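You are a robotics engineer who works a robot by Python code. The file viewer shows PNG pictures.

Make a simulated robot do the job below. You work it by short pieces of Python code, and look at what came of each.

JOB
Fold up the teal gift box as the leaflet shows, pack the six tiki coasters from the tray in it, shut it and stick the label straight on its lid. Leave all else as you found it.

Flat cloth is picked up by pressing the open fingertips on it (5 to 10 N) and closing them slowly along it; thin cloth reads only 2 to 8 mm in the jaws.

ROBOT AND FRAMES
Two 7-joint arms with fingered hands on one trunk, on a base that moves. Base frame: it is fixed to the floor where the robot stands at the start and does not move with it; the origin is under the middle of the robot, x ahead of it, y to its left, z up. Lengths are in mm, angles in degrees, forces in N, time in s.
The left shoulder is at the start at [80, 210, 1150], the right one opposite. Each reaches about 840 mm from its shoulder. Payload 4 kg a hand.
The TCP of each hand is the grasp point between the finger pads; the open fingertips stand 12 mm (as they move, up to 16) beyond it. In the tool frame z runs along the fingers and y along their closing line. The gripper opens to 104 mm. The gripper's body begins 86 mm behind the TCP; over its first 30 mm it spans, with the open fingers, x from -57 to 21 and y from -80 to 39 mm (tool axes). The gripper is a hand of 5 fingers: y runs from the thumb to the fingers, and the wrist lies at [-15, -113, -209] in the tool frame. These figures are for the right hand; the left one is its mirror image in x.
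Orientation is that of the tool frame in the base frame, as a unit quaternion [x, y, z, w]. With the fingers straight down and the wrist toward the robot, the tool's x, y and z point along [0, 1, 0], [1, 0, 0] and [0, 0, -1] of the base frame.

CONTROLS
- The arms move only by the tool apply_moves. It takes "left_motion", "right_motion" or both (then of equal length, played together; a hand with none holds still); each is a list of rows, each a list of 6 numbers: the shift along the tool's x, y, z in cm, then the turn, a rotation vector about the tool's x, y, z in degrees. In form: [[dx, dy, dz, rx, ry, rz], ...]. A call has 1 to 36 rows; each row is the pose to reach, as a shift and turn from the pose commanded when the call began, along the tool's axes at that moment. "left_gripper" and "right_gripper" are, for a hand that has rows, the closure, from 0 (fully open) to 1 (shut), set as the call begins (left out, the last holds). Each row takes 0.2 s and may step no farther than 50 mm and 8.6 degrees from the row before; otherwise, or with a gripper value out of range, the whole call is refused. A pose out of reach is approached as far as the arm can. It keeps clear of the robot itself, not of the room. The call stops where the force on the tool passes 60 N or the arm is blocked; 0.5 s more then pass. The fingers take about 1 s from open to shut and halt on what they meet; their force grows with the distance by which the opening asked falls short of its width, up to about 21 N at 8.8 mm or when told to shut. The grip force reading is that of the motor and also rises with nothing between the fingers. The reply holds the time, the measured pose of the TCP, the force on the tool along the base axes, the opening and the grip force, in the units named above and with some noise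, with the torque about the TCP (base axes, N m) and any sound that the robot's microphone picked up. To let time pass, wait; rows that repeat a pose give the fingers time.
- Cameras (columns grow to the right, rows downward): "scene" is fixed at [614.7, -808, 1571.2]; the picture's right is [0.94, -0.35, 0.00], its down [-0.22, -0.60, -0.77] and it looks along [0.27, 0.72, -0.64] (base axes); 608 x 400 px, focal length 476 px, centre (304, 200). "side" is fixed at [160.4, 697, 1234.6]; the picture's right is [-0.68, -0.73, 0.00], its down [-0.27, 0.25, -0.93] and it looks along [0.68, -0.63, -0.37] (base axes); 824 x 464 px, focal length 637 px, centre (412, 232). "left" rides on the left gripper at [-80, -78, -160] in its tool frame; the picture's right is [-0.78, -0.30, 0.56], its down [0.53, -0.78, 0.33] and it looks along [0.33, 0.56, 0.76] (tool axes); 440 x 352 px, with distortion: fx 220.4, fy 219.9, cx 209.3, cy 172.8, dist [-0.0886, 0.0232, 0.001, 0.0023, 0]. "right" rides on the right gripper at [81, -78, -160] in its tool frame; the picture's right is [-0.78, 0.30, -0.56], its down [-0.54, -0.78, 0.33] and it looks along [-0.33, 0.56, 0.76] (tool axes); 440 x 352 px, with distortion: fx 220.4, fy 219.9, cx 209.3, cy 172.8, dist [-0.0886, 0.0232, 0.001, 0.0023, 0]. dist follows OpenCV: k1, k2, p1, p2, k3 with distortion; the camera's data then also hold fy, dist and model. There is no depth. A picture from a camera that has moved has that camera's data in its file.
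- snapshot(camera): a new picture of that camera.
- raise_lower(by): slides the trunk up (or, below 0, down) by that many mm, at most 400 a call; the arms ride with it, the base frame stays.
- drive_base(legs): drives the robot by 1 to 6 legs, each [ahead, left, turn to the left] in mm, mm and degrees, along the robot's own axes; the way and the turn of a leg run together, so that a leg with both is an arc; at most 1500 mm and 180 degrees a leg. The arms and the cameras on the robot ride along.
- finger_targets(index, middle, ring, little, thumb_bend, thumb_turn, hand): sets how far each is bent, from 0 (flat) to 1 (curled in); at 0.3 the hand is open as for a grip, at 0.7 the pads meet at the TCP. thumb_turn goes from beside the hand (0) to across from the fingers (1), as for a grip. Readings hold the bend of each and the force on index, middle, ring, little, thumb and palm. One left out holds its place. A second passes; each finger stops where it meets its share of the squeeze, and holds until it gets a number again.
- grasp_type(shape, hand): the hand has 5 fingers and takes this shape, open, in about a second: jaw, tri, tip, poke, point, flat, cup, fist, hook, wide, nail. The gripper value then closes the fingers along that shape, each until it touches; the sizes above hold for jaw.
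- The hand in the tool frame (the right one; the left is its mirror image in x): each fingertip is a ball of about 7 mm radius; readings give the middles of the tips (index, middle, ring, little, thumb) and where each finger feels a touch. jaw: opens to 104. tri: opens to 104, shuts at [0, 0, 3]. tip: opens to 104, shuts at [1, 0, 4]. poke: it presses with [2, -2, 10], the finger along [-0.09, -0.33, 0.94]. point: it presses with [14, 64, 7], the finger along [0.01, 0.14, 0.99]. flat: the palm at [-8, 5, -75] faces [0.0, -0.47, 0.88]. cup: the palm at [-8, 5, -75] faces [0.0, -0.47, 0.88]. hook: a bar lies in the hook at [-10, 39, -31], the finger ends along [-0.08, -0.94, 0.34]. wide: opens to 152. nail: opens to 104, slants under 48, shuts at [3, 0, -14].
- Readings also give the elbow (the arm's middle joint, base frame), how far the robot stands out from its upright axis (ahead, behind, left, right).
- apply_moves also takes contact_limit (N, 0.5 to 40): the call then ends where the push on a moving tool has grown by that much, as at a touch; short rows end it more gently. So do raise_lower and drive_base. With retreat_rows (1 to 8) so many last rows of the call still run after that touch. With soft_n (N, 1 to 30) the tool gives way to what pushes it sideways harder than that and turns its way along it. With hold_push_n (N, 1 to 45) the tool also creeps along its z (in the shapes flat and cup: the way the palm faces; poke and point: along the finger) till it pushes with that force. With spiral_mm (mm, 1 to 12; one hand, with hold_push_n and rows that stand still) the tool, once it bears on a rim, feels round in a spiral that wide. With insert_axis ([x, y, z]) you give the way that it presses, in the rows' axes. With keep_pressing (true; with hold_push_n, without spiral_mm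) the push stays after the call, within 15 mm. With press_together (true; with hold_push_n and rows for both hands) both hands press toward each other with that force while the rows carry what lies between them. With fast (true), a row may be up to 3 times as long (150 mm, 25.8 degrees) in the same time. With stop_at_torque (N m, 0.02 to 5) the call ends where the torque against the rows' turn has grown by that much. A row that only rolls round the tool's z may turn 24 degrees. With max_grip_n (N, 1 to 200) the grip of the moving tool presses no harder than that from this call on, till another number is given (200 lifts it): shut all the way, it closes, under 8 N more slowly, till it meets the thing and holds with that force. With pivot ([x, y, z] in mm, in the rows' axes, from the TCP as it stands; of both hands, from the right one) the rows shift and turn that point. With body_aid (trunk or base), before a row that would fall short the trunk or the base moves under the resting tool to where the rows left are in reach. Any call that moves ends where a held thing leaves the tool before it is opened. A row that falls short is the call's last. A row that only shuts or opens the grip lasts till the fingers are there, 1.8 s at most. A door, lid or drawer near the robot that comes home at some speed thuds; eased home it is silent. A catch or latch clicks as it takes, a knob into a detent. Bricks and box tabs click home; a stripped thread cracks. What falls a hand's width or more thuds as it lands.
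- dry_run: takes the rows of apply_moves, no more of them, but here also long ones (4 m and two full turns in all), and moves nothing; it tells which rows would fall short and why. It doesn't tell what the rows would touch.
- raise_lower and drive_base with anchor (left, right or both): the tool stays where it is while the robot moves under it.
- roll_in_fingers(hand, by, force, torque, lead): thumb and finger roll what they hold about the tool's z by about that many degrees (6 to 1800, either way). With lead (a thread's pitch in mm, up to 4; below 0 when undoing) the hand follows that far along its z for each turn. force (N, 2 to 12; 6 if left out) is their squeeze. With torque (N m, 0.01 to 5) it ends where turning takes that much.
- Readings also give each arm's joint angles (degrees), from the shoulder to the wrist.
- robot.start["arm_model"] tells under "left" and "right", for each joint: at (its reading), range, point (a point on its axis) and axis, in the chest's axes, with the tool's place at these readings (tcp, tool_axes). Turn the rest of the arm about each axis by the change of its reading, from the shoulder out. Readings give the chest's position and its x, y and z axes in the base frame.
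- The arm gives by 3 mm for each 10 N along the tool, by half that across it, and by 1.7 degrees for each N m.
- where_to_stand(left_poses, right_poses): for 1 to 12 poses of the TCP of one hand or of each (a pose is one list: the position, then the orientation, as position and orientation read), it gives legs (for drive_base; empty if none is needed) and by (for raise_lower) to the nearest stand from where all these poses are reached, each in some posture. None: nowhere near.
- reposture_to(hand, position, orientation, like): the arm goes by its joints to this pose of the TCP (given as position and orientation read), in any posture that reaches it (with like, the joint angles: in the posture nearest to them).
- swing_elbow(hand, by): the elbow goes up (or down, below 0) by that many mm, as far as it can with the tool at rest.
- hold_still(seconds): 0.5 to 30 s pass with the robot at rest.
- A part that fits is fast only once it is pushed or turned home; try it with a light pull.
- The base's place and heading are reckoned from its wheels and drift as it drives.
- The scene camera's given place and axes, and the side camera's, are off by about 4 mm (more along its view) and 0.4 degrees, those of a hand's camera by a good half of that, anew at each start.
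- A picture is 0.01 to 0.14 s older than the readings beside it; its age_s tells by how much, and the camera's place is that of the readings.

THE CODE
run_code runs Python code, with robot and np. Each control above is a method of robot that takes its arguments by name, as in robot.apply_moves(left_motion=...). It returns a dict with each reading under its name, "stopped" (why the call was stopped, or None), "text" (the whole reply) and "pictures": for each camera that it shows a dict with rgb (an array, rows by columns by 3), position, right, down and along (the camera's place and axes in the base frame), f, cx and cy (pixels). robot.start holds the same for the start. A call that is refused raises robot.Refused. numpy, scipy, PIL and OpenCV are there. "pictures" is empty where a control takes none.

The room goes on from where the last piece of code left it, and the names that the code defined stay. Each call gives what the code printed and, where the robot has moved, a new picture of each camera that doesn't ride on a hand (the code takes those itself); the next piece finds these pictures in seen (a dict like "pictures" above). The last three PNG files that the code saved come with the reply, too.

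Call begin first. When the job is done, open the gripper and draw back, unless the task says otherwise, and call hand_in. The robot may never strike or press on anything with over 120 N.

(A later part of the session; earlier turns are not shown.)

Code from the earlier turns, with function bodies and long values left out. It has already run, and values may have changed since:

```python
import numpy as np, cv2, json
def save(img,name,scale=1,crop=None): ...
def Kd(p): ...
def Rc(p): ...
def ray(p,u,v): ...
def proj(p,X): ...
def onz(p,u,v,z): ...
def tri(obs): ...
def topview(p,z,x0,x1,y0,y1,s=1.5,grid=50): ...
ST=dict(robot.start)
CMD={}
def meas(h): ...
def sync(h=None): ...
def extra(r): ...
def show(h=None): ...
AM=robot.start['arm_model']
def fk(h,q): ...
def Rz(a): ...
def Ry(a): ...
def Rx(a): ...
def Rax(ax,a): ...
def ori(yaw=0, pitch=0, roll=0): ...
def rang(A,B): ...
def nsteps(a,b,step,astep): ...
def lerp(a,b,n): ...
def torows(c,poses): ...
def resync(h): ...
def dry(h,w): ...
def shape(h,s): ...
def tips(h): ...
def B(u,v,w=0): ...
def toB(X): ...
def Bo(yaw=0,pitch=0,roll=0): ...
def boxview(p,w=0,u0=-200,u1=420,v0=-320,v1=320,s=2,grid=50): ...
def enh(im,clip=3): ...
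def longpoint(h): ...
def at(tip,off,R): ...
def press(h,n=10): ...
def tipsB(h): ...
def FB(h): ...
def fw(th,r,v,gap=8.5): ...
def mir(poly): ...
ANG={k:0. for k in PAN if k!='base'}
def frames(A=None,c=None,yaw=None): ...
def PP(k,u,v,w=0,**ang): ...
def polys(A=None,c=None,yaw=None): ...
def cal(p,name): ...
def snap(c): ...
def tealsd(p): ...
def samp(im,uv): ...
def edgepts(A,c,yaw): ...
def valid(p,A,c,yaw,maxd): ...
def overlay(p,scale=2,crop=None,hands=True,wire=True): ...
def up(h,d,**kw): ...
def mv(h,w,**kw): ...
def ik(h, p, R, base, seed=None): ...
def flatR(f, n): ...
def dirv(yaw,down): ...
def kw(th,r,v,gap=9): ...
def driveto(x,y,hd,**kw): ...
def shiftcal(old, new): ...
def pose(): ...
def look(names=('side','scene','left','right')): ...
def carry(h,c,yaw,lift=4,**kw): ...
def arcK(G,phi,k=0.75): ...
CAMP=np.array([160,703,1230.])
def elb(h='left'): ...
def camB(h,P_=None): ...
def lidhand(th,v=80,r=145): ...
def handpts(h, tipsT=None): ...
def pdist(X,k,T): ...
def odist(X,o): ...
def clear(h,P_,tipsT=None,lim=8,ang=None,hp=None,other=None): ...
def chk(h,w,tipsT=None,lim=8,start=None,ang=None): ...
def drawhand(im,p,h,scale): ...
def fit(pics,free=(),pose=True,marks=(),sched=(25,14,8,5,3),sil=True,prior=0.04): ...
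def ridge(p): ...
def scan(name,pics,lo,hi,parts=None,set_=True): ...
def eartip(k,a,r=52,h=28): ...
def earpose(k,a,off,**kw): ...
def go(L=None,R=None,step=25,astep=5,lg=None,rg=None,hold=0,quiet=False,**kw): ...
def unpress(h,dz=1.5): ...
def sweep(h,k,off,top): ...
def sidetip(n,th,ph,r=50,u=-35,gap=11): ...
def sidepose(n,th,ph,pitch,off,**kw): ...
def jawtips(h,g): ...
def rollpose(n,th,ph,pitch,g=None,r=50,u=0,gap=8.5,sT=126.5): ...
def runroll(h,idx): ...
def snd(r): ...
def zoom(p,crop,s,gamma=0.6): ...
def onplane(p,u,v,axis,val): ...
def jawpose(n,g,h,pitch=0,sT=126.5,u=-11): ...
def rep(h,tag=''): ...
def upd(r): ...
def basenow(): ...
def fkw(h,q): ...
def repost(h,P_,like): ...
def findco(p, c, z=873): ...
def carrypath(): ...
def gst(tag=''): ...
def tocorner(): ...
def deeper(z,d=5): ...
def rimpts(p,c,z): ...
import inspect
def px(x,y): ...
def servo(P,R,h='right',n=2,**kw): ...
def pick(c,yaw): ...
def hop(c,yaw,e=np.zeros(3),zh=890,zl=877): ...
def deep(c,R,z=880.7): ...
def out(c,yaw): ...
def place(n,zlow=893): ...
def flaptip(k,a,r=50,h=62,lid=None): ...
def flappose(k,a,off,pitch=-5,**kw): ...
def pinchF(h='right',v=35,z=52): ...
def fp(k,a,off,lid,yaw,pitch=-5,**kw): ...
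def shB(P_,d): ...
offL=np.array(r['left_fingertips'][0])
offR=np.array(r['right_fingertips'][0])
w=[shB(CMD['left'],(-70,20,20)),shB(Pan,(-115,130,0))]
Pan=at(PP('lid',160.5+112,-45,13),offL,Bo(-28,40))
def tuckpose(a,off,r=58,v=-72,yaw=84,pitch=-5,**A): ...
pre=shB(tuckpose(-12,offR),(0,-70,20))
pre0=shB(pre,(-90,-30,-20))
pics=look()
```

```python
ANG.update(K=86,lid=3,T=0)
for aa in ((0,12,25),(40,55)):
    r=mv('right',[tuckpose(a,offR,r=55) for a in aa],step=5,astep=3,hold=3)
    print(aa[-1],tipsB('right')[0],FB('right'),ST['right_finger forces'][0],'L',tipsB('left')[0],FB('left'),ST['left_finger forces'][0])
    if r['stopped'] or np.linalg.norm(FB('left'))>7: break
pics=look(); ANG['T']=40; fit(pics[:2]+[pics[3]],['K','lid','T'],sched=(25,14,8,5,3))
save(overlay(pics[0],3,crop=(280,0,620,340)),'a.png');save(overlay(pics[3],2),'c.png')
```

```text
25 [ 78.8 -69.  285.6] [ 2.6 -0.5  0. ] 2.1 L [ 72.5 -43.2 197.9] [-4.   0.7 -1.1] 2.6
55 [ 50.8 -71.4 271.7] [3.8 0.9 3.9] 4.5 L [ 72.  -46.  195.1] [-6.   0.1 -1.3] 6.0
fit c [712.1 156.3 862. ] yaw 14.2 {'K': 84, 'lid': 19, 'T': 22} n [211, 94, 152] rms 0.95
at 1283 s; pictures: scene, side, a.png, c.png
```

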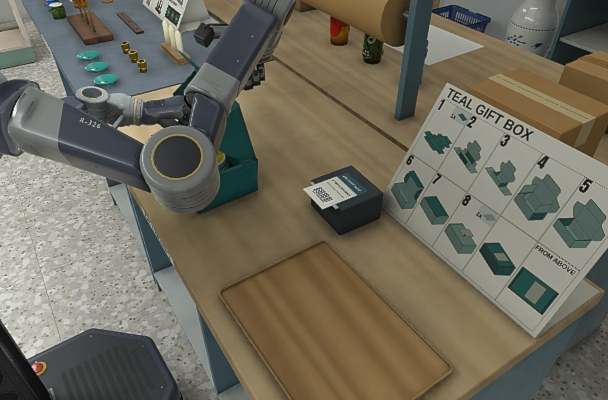

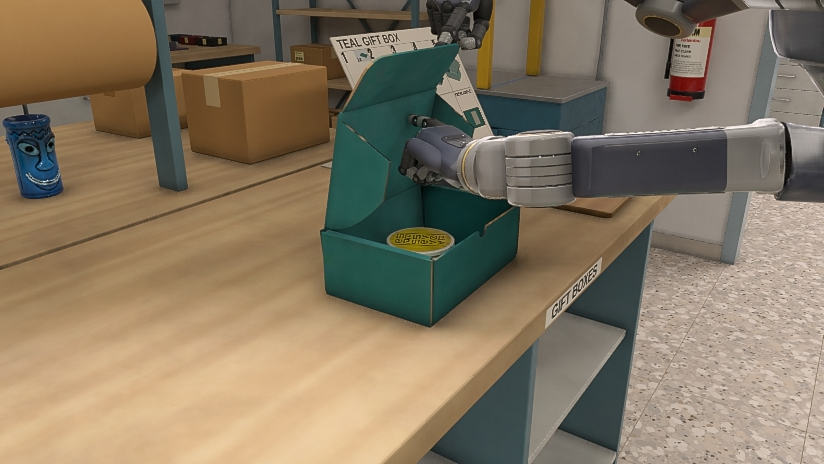

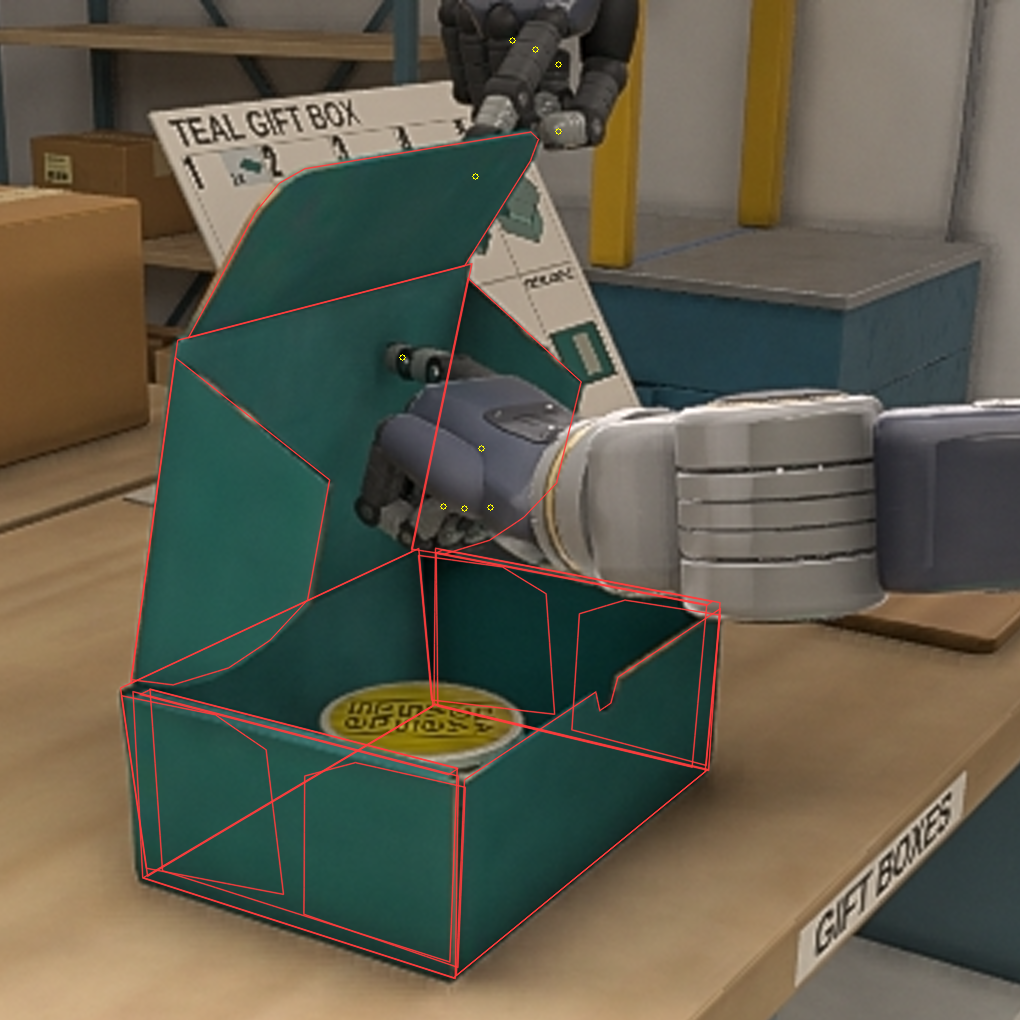

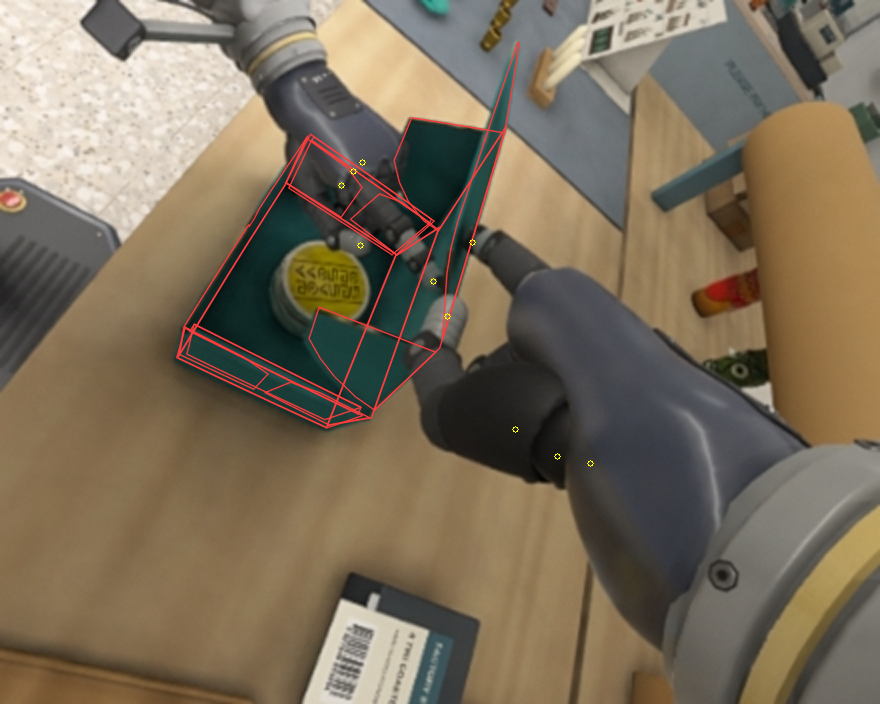

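```python
P0=(CMD['right'][0].copy(),CMD['right'][1].copy())
mv('right',[shB(P0,(20,0,15)),shB(P0,(60,0,20)),shB(P0,(90,0,15))],step=6,hold=3)
pics=look(); ANG.update(lid=5,T=5); fit(pics[:2]+[pics[3]],['K','lid','T'],sched=(25,14,8,5,3))
print(tipsB('right')[0],FB('right'),tipsB('left')[0],FB('left'),ST['left_fingertips'][0])
save(overlay(pics[0],3,crop=(280,0,620,340)),'a.png');save(overlay(pics[3],2),'c.png')
```

```text
fit c [713.5 157.8 862. ] yaw 14.4 {'K': 86, 'lid': 6, 'T': 5} n [208, 133, 162] rms 0.81
[118.1 -71.4 286.6] [-0.1 -0.   0.1] [ 51.  -43.8 195.2] [0.1 0.2 0.1] [-11.8, 95.8, -24.7]
at 1287 s; pictures: scene, side, a.png, c.png
```

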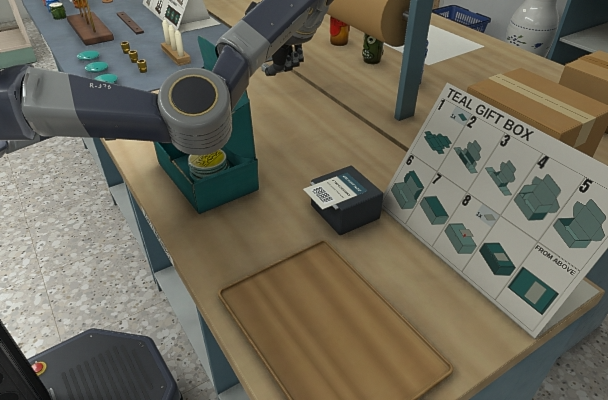

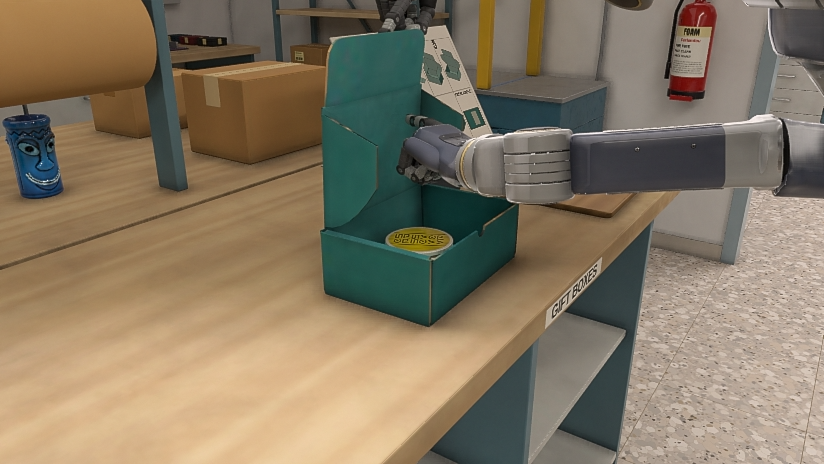

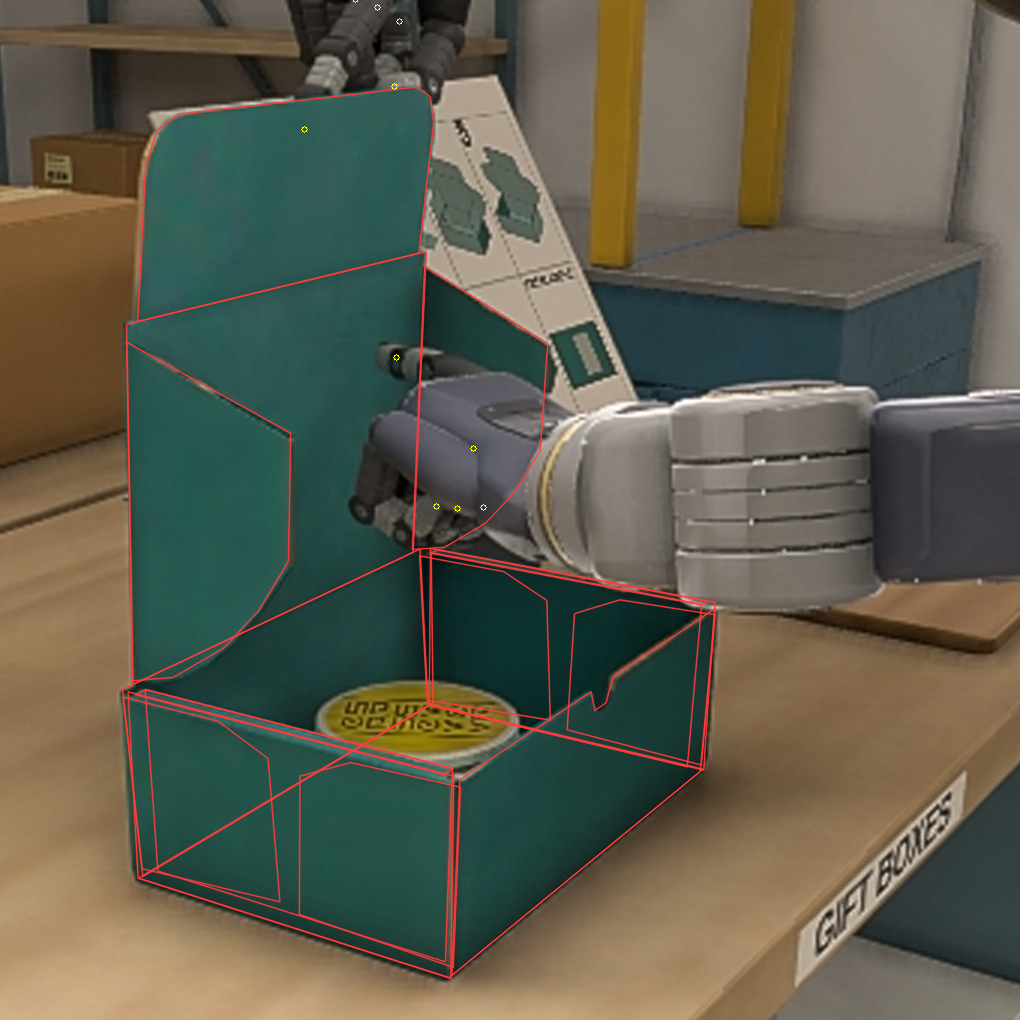

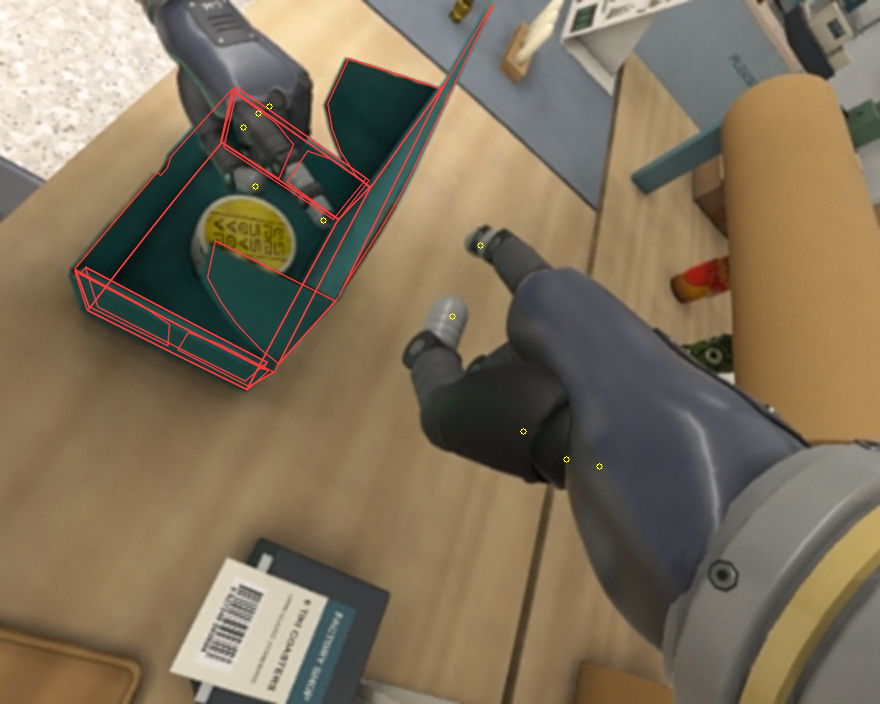

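```python
Pan=at(PP('lid',160.5+129,-45,17,lid=15),offL,Bo(-25,42)); print(toB(Pan[0]+Pan[1]@offL),clear('left',Pan,lim=12,ang={'lid':15,'T':85}))
mv('left',Pan,step=6,hold=2); print(tipsB('left')[0],FB('left'))
def st2(tag=''): print(tag,'R',tipsB('right')[0],FB('right'),ST['right_finger forces'][0],'L',tipsB('left')[0],FB('left'),ST['left_finger forces'][0])
w=[tuckpose(5,offR,r=66,v=-62,yaw=88,lid=4),tuckpose(5,offR,r=66,v=-62,yaw=88,lid=15)]
mv('right',w,step=6,astep=3,hold=2); st2('touch')
for aa in ((15,25),(35,45)):
    r=mv('right',[tuckpose(a,offR,r=65,v=-62,yaw=88,lid=16) for a in aa],step=5,astep=3,hold=3); st2(aa[-1])
pics=look(); ANG.update(T=35,lid=17); fit(pics[:2]+[pics[3]],['K','lid','T'],sched=(25,14,8,5,3))
save(overlay(pics[0],3,crop=(280,0,620,340)),'a.png');save(overlay(pics[3],2),'c.png')
```

```text
[ 39.5 -45.  205.9] {'lid': (6, 'index3'), 'T': (12, 'index3')}
[ 39.3 -43.8 205.2] [-0.3  0.7  0.1]
touch R [ 49.5 -59.2 292.8] [ 0.2  0.2 -0.1] 0.4 L [ 40.4 -44.1 205.4] [ 0.  -0.2 -0.1] 0.0
25 R [ 25.6 -59.1 288.1] [ 2.2 -0.2  0.2] 1.0 L [ 40.7 -44.9 203.8] [-2.1  0.6 -1.1] 0.6
45 R [  9.5 -62.2 273.5] [2.3 2.2 3.6] 3.4 L [ 39.2 -45.2 205.3] [-3.9  0.1 -1.8] 2.8
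fit c [724.2 156.1 862. ] yaw 12.2 {'K': 88, 'lid': 19, 'T': 26} n [208, 93, 187] rms 0.95
at 1297 s; pictures: scene, side, a.png, c.png
```

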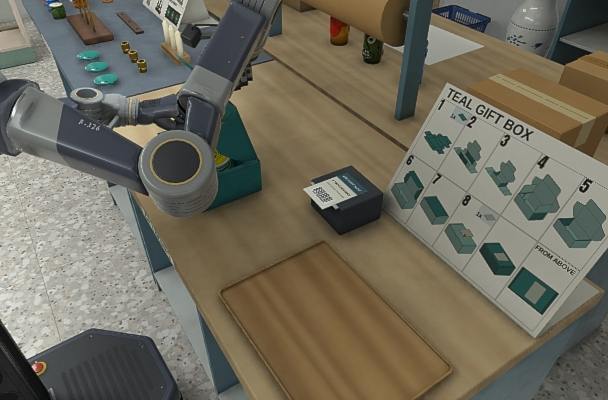

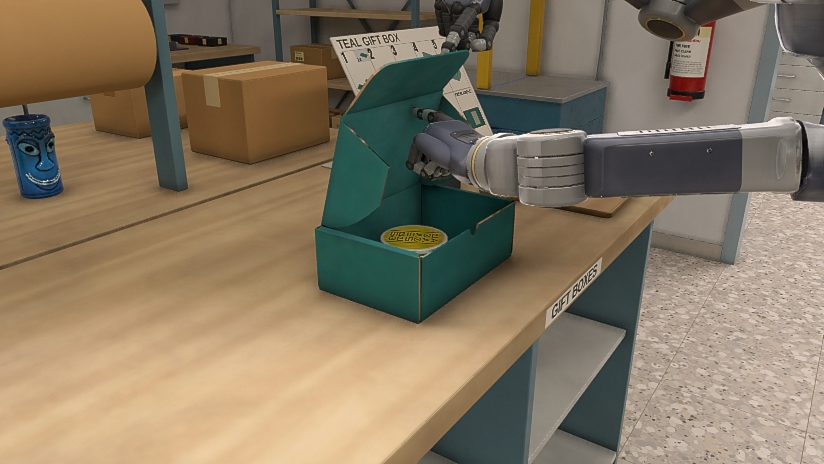

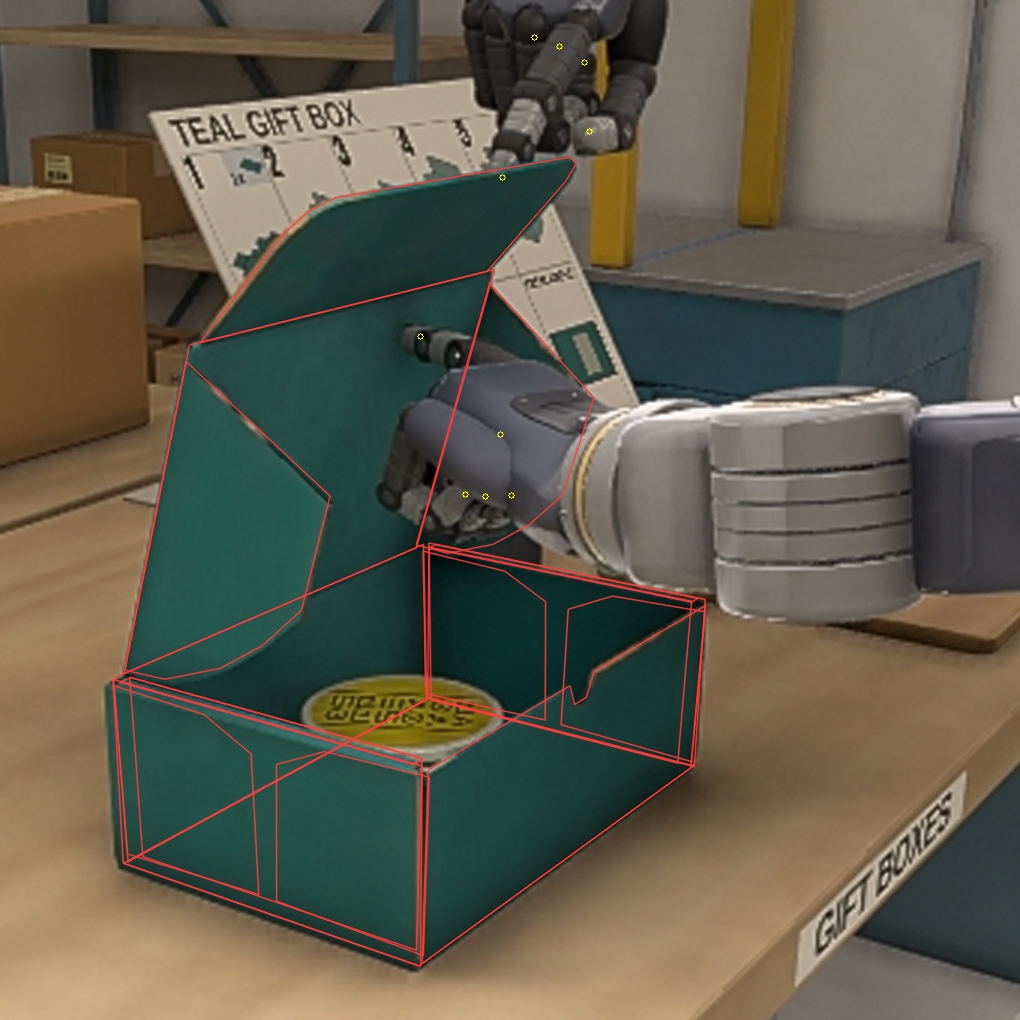

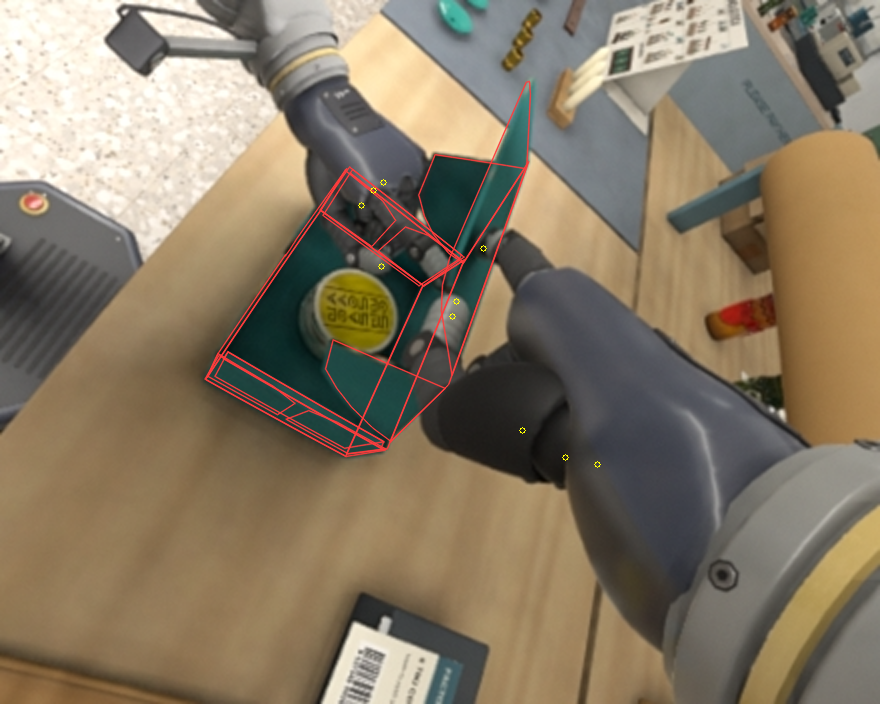

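```python
def relT(h='right'):
    R_,t_=frames()['T']; q=(tips(h)[0]-t_)@R_; return q-np.array([309,0,0])
print(relT(),ST['right_fingertips'][0])
def arcT(da,dv=0,dr=0):
    R_,t_=frames()['lid']; c=R_@np.array([309,0,-1.])+t_; ax=R_[:,1]
    p,R=CMD['right']; tip=p+R@offR; Rr=Rax(-ax,da); q=c+Rr@(tip-c); rad=q-c-ax*((q-c)@ax)
    return at(q+ax*dv+rad/np.linalg.norm(rad)*dr,offR,R)
print(toB(arcT(20)[0]+CMD['right'][1]@offR),toB(CMD['right'][0]+CMD['right'][1]@offR))
mv('right',[arcT(0,3),arcT(8,3),arcT(16,3)],step=4,hold=3); st2()
pics=look(); ANG.update(T=38); fit(pics[:2]+[pics[3]],['K','lid','T'],sched=(14,8,5,3)); print(relT())
```

```text
[ 58.9 -57.9  -8.7] [9.7, 94.9, -24.7]
[-18.8 -57.9 256.8] [ -4.6 -57.9 273.7]
 R [-13.7 -49.1 264.8] [2.9 1.2 2.2] 4.2 L [ 30.2 -40.  206.9] [-3.8 -0.4 -1.8] 3.8
fit c [728.7 163.4 862. ] yaw 14.6 {'K': 89, 'lid': 21, 'T': 36} n [201, 102, 163] rms 1.00
[ 64.8 -54.5  -8. ]
at 1299 s; pictures: scene, side
```

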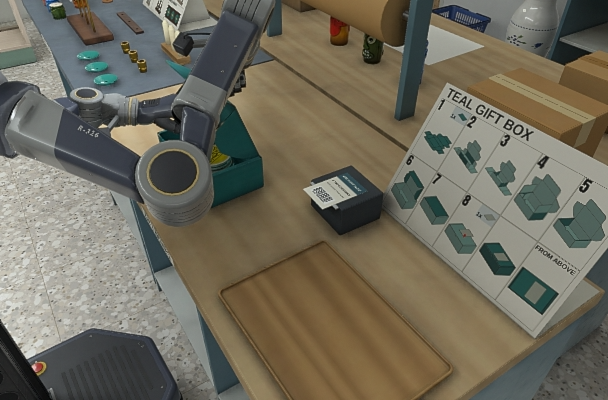

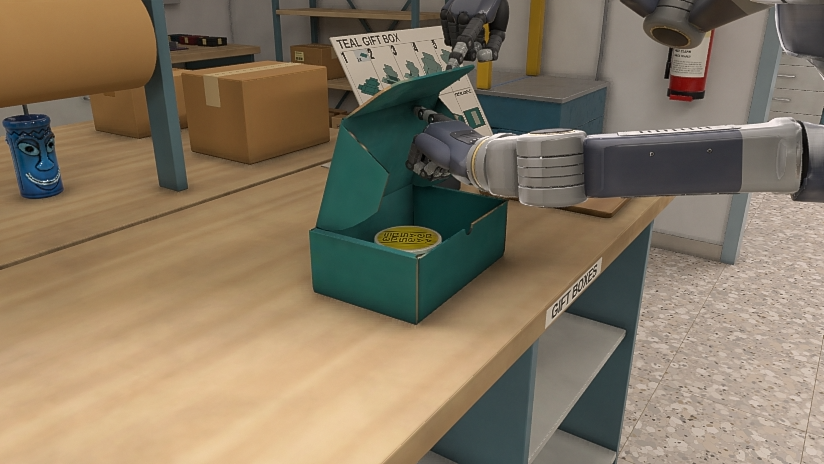

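```python
for i in range(2):
    mv('right',[arcT(6,1,-3),arcT(15,2,-6)],step=4,hold=3); st2()
    pics=look(); ANG['T']+=13; fit(pics[:2]+[pics[3]],['K','lid','T'],sched=(14,8,5,3)); print(relT(),ST['right_fingertips'][0])
save(overlay(pics[0],3,crop=(280,0,620,340)),'a.png');save(overlay(pics[3],2),'c.png')
```

```text
R [-25.5 -55.7 243.7] [2.5 1.2 3.6] 4.4 L [ 19.3 -52.9 204. ] [-3.9 -0.  -2. ] 4.5
fit c [735.3 158.2 862. ] yaw 14.3 {'K': 88, 'lid': 26, 'T': 48} n [244, 102, 110] rms 1.10
[ 54.5 -49.1 -10. ] [14.8, 95.4, -24.2]
 R [-32.8 -46.6 228.8] [-0.9  0.9  3.7] 2.8 L [ 18.9 -37.3 204.7] [-0.4 -0.2 -0.2] 2.4
fit c [736.  157.7 862. ] yaw 14.1 {'K': 89, 'lid': 22, 'T': 76} n [230, 107, 95] rms 0.89
[ 55.7 -46.1 -15.4] [14.2, 96.2, -25.5]
at 1304 s; pictures: scene, side, a.png, c.png
```

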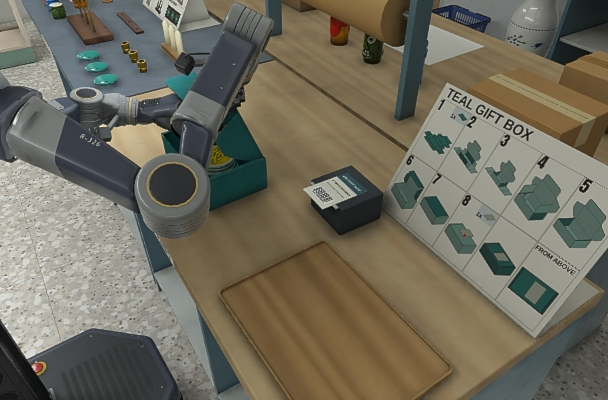

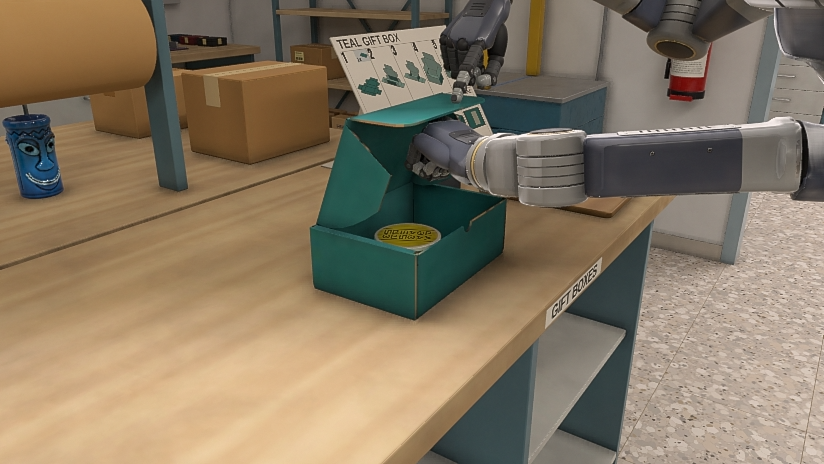

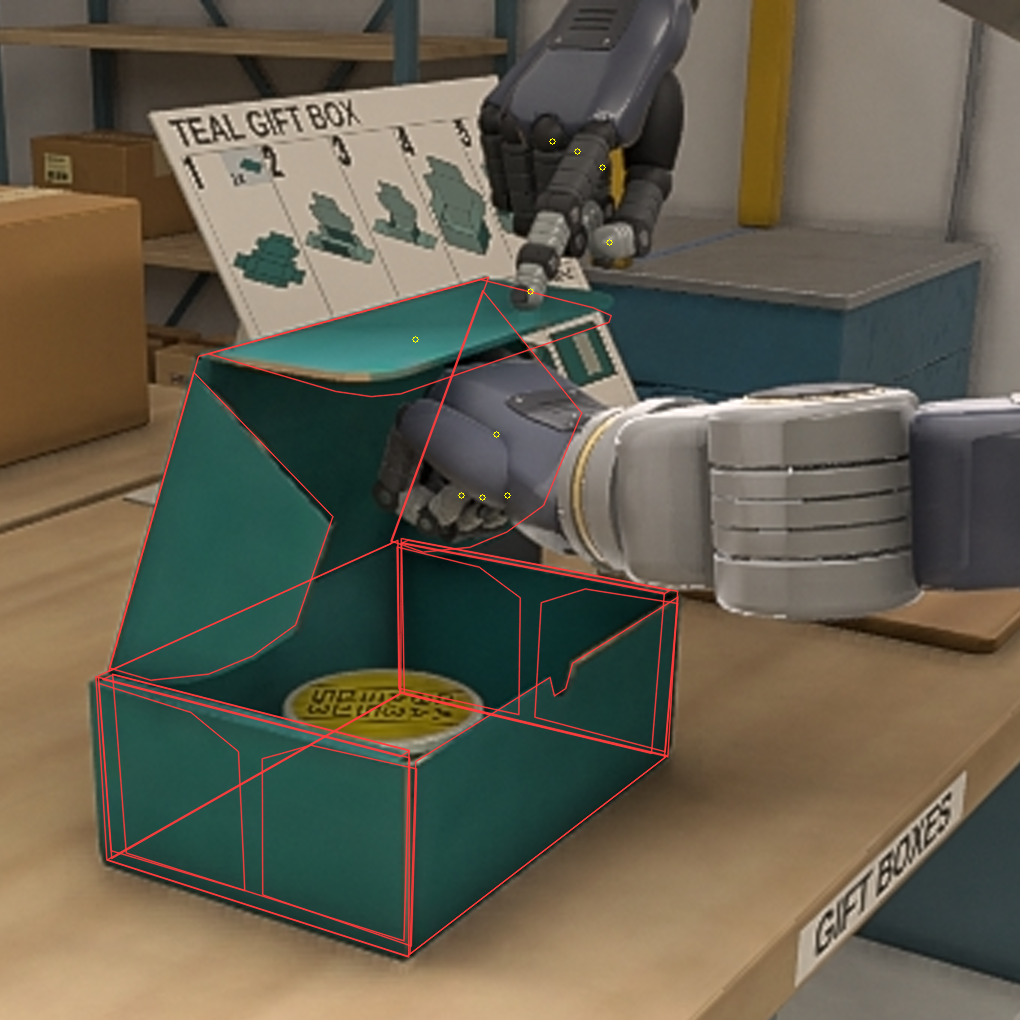

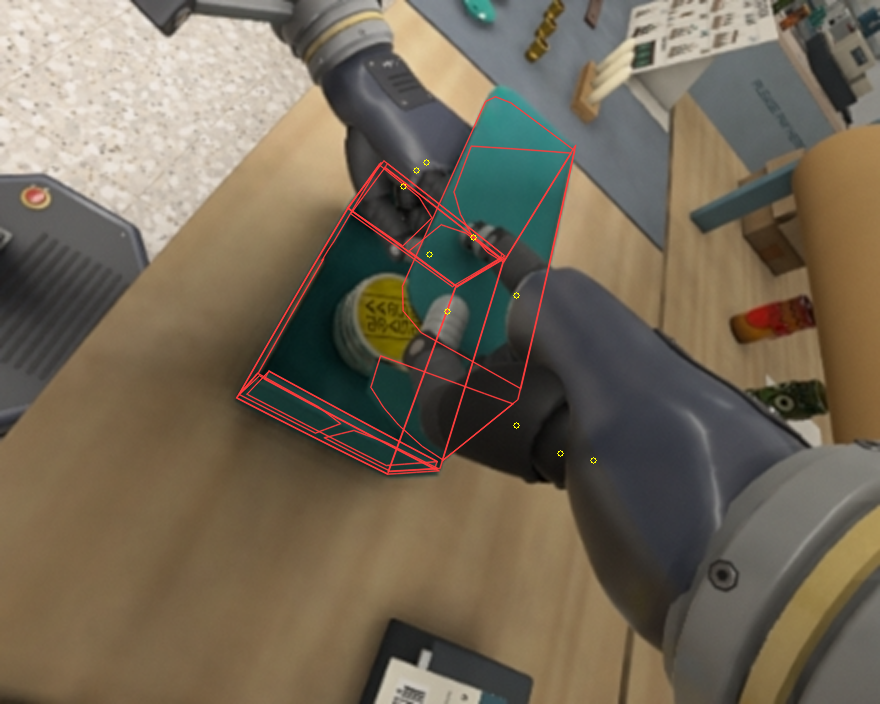

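```python
PL0=(CMD['left'][0].copy(),CMD['left'][1].copy())
w=[shB(PL0,(-12,3,-10)),shB(PL0,(-70,20,-18)),shB(PL0,(-125,45,-18))]
chk('left',w,ang={'T':70},lim=10)
mv('left',w[0],step=4,hold=2); st2()
mv('left',w[1:],step=15,hold=2); st2(); print(ST['left_joint angles'],elb())
pics=look(); ANG['T']=70; fit(pics,['K','lid','T'],sched=(14,8,5,3)); scan('T',pics,50,95,set_=False); print(relT())
save(overlay(pics[0],3,crop=(280,0,620,340)),'a.png');save(overlay(pics[2],2),'c.png')
```

```text
seg 0 {'lid': (6, 'index3')}
   left hand would fall short: row 2, 3 (row 2: the arm would meet the robot's body; short by 19.0 mm and 0.0 degrees; another posture of the arm reaches the last pose; with body_aid the robot looks for a place from which the rows are in reach)
 R [-33.8 -48.1 225.2] [-1.4  0.3  3.2] 2.4 L [  6.4 -35.7 197.9] [-0.1 -0.3 -0.1] 0.1
  extra {'left hand out of reach, approached as far as the arm can': "row 4 (row 4: the arm would meet the robot's body; short by 11.0 mm and 0.0 degrees)"}
  OFF left [84.1  0.6] [ 83.2 -11.9   2.5] [75.0, -65.0, -45.3, 115.8, 47.4, -55.6, -110.4]
  stopped: 
 R [-34.3 -43.8 228.6] [-0.3 -0.   1.6] 1.8 L [-27.1 -27.1 194.6] [-0.   0.   0.3] 0.0
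[75.0, -65.0, -45.3, 115.8, 47.4, -55.6, -110.4] (array([-502.,  -48.,  293.]), 726)
fit c [736.2 158.5 862. ] yaw 14.2 {'K': 91, 'lid': 25, 'T': 58} n [194, 101, 81, 68] rms 1.35
T best 61.0 [('side', 60, 1.7), ('scene', 95, 0.3), ('left', 62, 0.8), ('right', 83, 0.2)]
[ 46.6 -44.5  -8.2]
at 1309 s; pictures: scene, side, a.png, c.png
```

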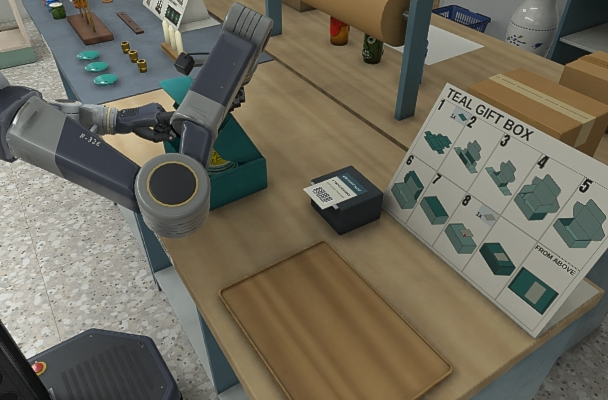

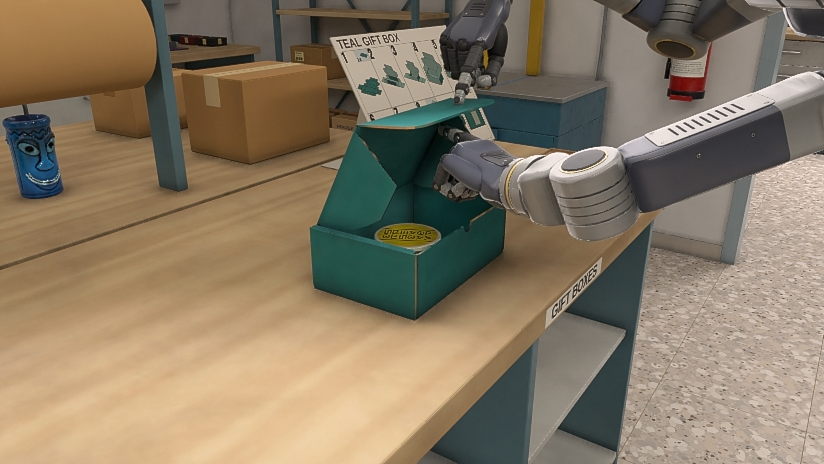

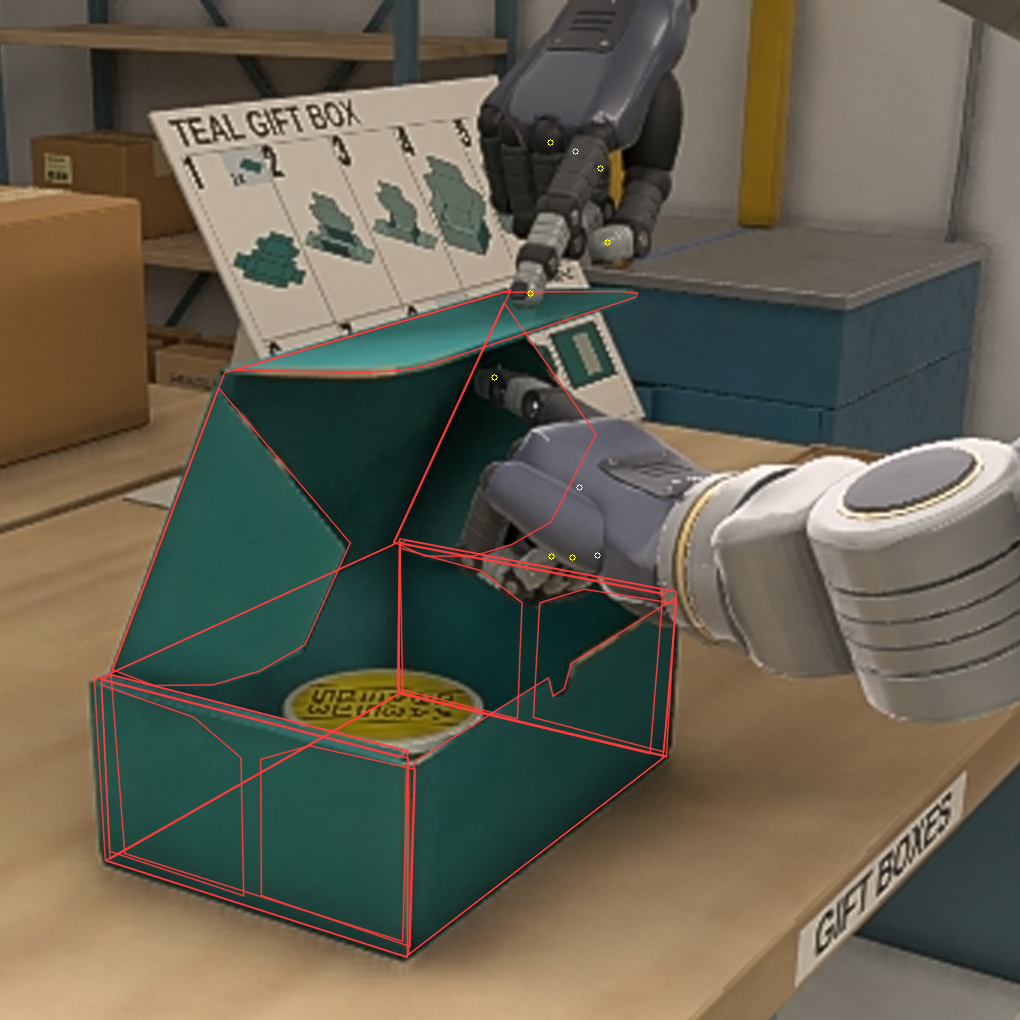

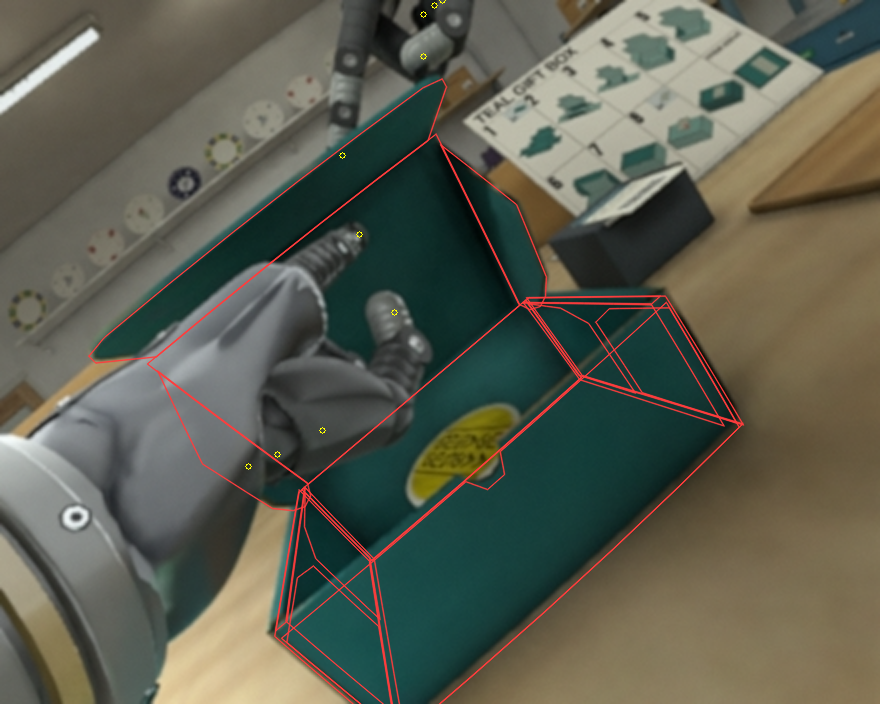

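```python
P0=(CMD['right'][0].copy(),CMD['right'][1].copy())
mv('right',[shB(P0,(15,0,25)),shB(P0,(55,0,70)),shB(P0,(70,-90,90))],step=8,hold=3)
pics=look(); ANG.update(lid=8,T=35,K=87); fit(pics[:2],['K','lid','T'],sched=(25,14,8,5,3))
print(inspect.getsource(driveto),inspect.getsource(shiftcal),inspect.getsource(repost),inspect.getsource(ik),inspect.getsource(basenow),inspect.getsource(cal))
save(overlay(pics[0],3,crop=(280,0,620,340)),'a.png')
```

```text
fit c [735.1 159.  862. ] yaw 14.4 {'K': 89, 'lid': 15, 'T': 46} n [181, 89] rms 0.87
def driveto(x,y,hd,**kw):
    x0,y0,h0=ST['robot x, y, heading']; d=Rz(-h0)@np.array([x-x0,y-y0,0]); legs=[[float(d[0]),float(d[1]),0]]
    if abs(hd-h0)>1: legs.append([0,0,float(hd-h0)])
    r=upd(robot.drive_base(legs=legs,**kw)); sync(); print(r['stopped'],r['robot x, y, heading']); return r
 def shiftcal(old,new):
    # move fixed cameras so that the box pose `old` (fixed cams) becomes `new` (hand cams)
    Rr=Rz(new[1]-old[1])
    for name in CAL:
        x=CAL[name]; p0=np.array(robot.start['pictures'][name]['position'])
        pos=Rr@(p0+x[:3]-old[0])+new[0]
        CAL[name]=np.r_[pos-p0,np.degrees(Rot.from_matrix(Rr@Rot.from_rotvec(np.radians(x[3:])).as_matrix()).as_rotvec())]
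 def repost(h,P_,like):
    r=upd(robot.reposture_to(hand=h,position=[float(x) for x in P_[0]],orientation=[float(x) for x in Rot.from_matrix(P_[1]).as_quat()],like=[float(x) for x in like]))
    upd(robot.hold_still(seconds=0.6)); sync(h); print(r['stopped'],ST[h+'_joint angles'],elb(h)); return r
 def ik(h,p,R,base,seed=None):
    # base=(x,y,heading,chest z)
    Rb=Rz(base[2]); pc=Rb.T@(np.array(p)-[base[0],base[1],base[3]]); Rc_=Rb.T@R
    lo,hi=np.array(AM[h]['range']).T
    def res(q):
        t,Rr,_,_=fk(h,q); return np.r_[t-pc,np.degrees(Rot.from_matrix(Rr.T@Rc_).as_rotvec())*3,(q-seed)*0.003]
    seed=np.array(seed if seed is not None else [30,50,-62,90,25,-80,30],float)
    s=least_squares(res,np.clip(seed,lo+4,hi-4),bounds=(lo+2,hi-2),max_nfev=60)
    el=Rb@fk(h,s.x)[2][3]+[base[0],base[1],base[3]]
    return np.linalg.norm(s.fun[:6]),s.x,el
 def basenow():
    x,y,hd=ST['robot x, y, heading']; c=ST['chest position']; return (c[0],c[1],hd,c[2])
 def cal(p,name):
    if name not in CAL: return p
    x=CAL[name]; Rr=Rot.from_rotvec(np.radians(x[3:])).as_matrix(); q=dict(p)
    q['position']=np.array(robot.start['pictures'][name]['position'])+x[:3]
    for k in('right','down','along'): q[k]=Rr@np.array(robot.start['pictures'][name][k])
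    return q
at 1314 s; pictures: scene, side, a.png
```

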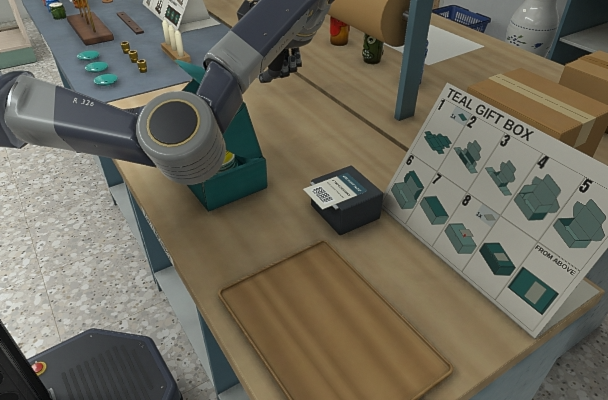

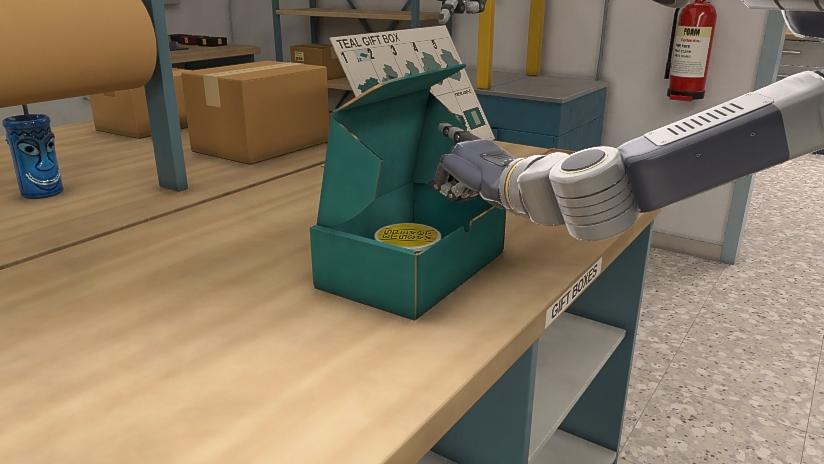

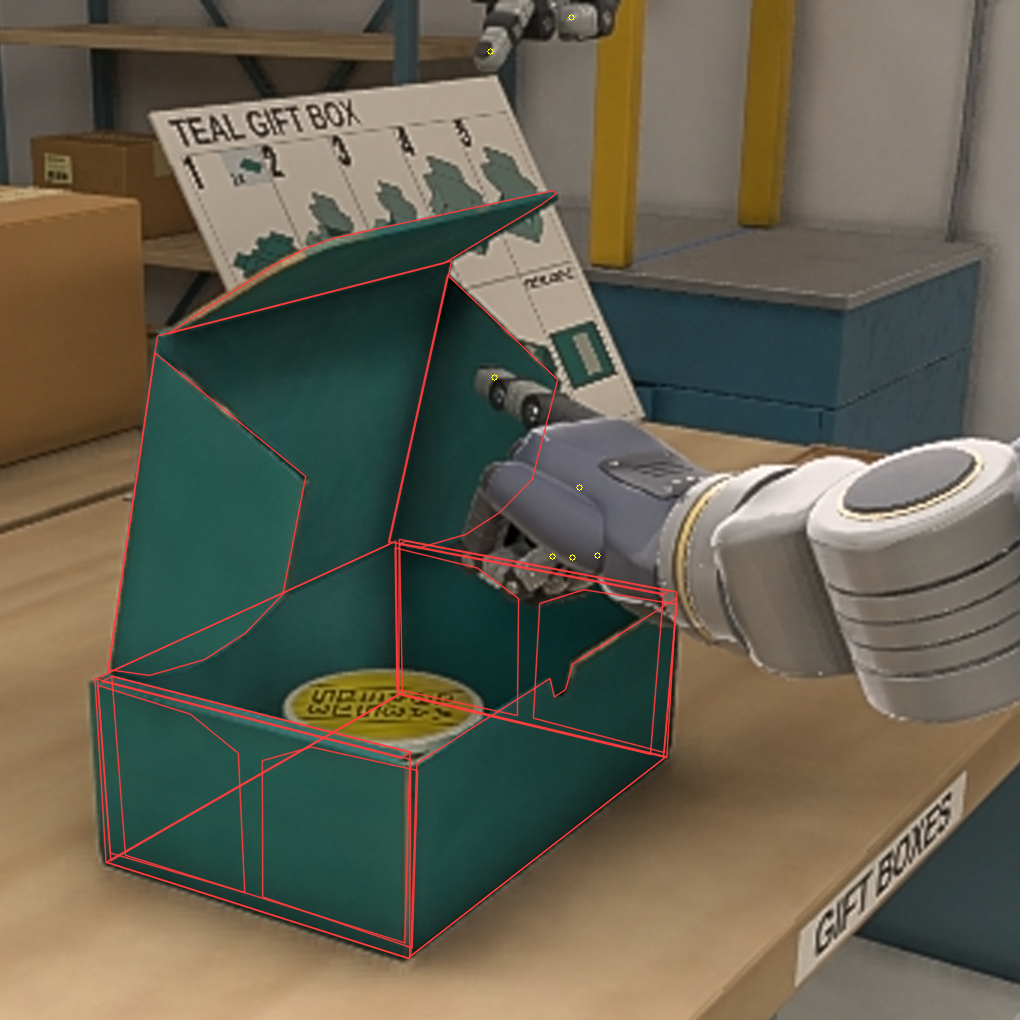

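```python
print(ST['robot x, y, heading'],ST['chest position'],AM['left']['range'])
old=pose()
r=upd(robot.drive_base(legs=[[-100,0,0]])); upd(robot.hold_still(seconds=0.6)); sync(); print(r['stopped'],ST['robot x, y, heading'],tipsB('left')[0],tipsB('right')[0],elb())
bs=basenow()
for nm,P_ in (('now',CMD['left']),('anvil',at(PP('lid',160.5+125,-40,17,lid=12),offL,Bo(-25,40))),('tuckpush',at(B(-85,0,110),offL,Bo(-25,15)))):
    for sd in ([80,50,-75,130,65,-90,0],[60,20,-60,120,50,-70,-20],[40,0,-30,110,30,-50,-60],ST['left_joint angles']):
        e,q,el=ik('left',P_[0],P_[1],bs,sd); print(nm,round(e,1),q.round(),toB(el).round(),round(np.linalg.norm(el-CAMP)))
```

```text
[255.0, 47.2, 15.6] [254.4, 43.8, 1267.7] [[-107.0, 107.0], [-66.0, 124.0], [-147.0, 147.0], [2.0, 147.0], [-164.0, 164.0], [-115.0, 115.0], [-172.0, 172.0]]
None [154.7, 19.9, 15.4] [-125.3  -29.9  194.5] [ -58.6 -139.8  318.2] (array([-599.,  -48.,  294.]), 743)
now 0.0 [  81.   28. -137.  116.  -47.  -38.   68.] [-512.  375.  150.] 378
now 0.0 [ 35. -32. -46. 116.  34. -24. -58.] [-666.  131.  159.] 628
now 0.0 [ 32. -31. -45. 116.  31. -23. -54.] [-665.  141.  155.] 620
now 0.0 [  74.  -64.  -46.  116.   47.  -55. -109.] [-604.  -45.  287.] 742
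anvil 0.0 [ 26.  23. -62.  92.  -5. -28.  27.] [-429.  285.  127.] 454
anvil 0.0 [ 21.  20. -54.  92.  -2. -28.  19.] [-439.  268.  121.] 472
anvil 0.0 [  4.  15. -31.  92.   4. -28.   4.] [-457.  234.  113.] 506
anvil 0.0 [103. -49. -85.  92.  25. -44. -80.] [-485.   -7.  210.] 698
tuckpush 0.0 [  69.   20. -106.  114.    4.  -58.   20.] [-501.  324.  126.] 429
tuckpush 0.0 [ 48.  -8. -66. 114.   3. -60. -13.] [-566.  191.  110.] 563
tuckpush 0.0 [ 29.  -5. -49. 114.   3. -59.  -8.] [-560.  212.  108.] 544
tuckpush 0.0 [ 90. -64. -62. 114.  -2. -60. -81.] [-531.  -56.  283.] 739
at 1317 s; pictures: scene, side
```

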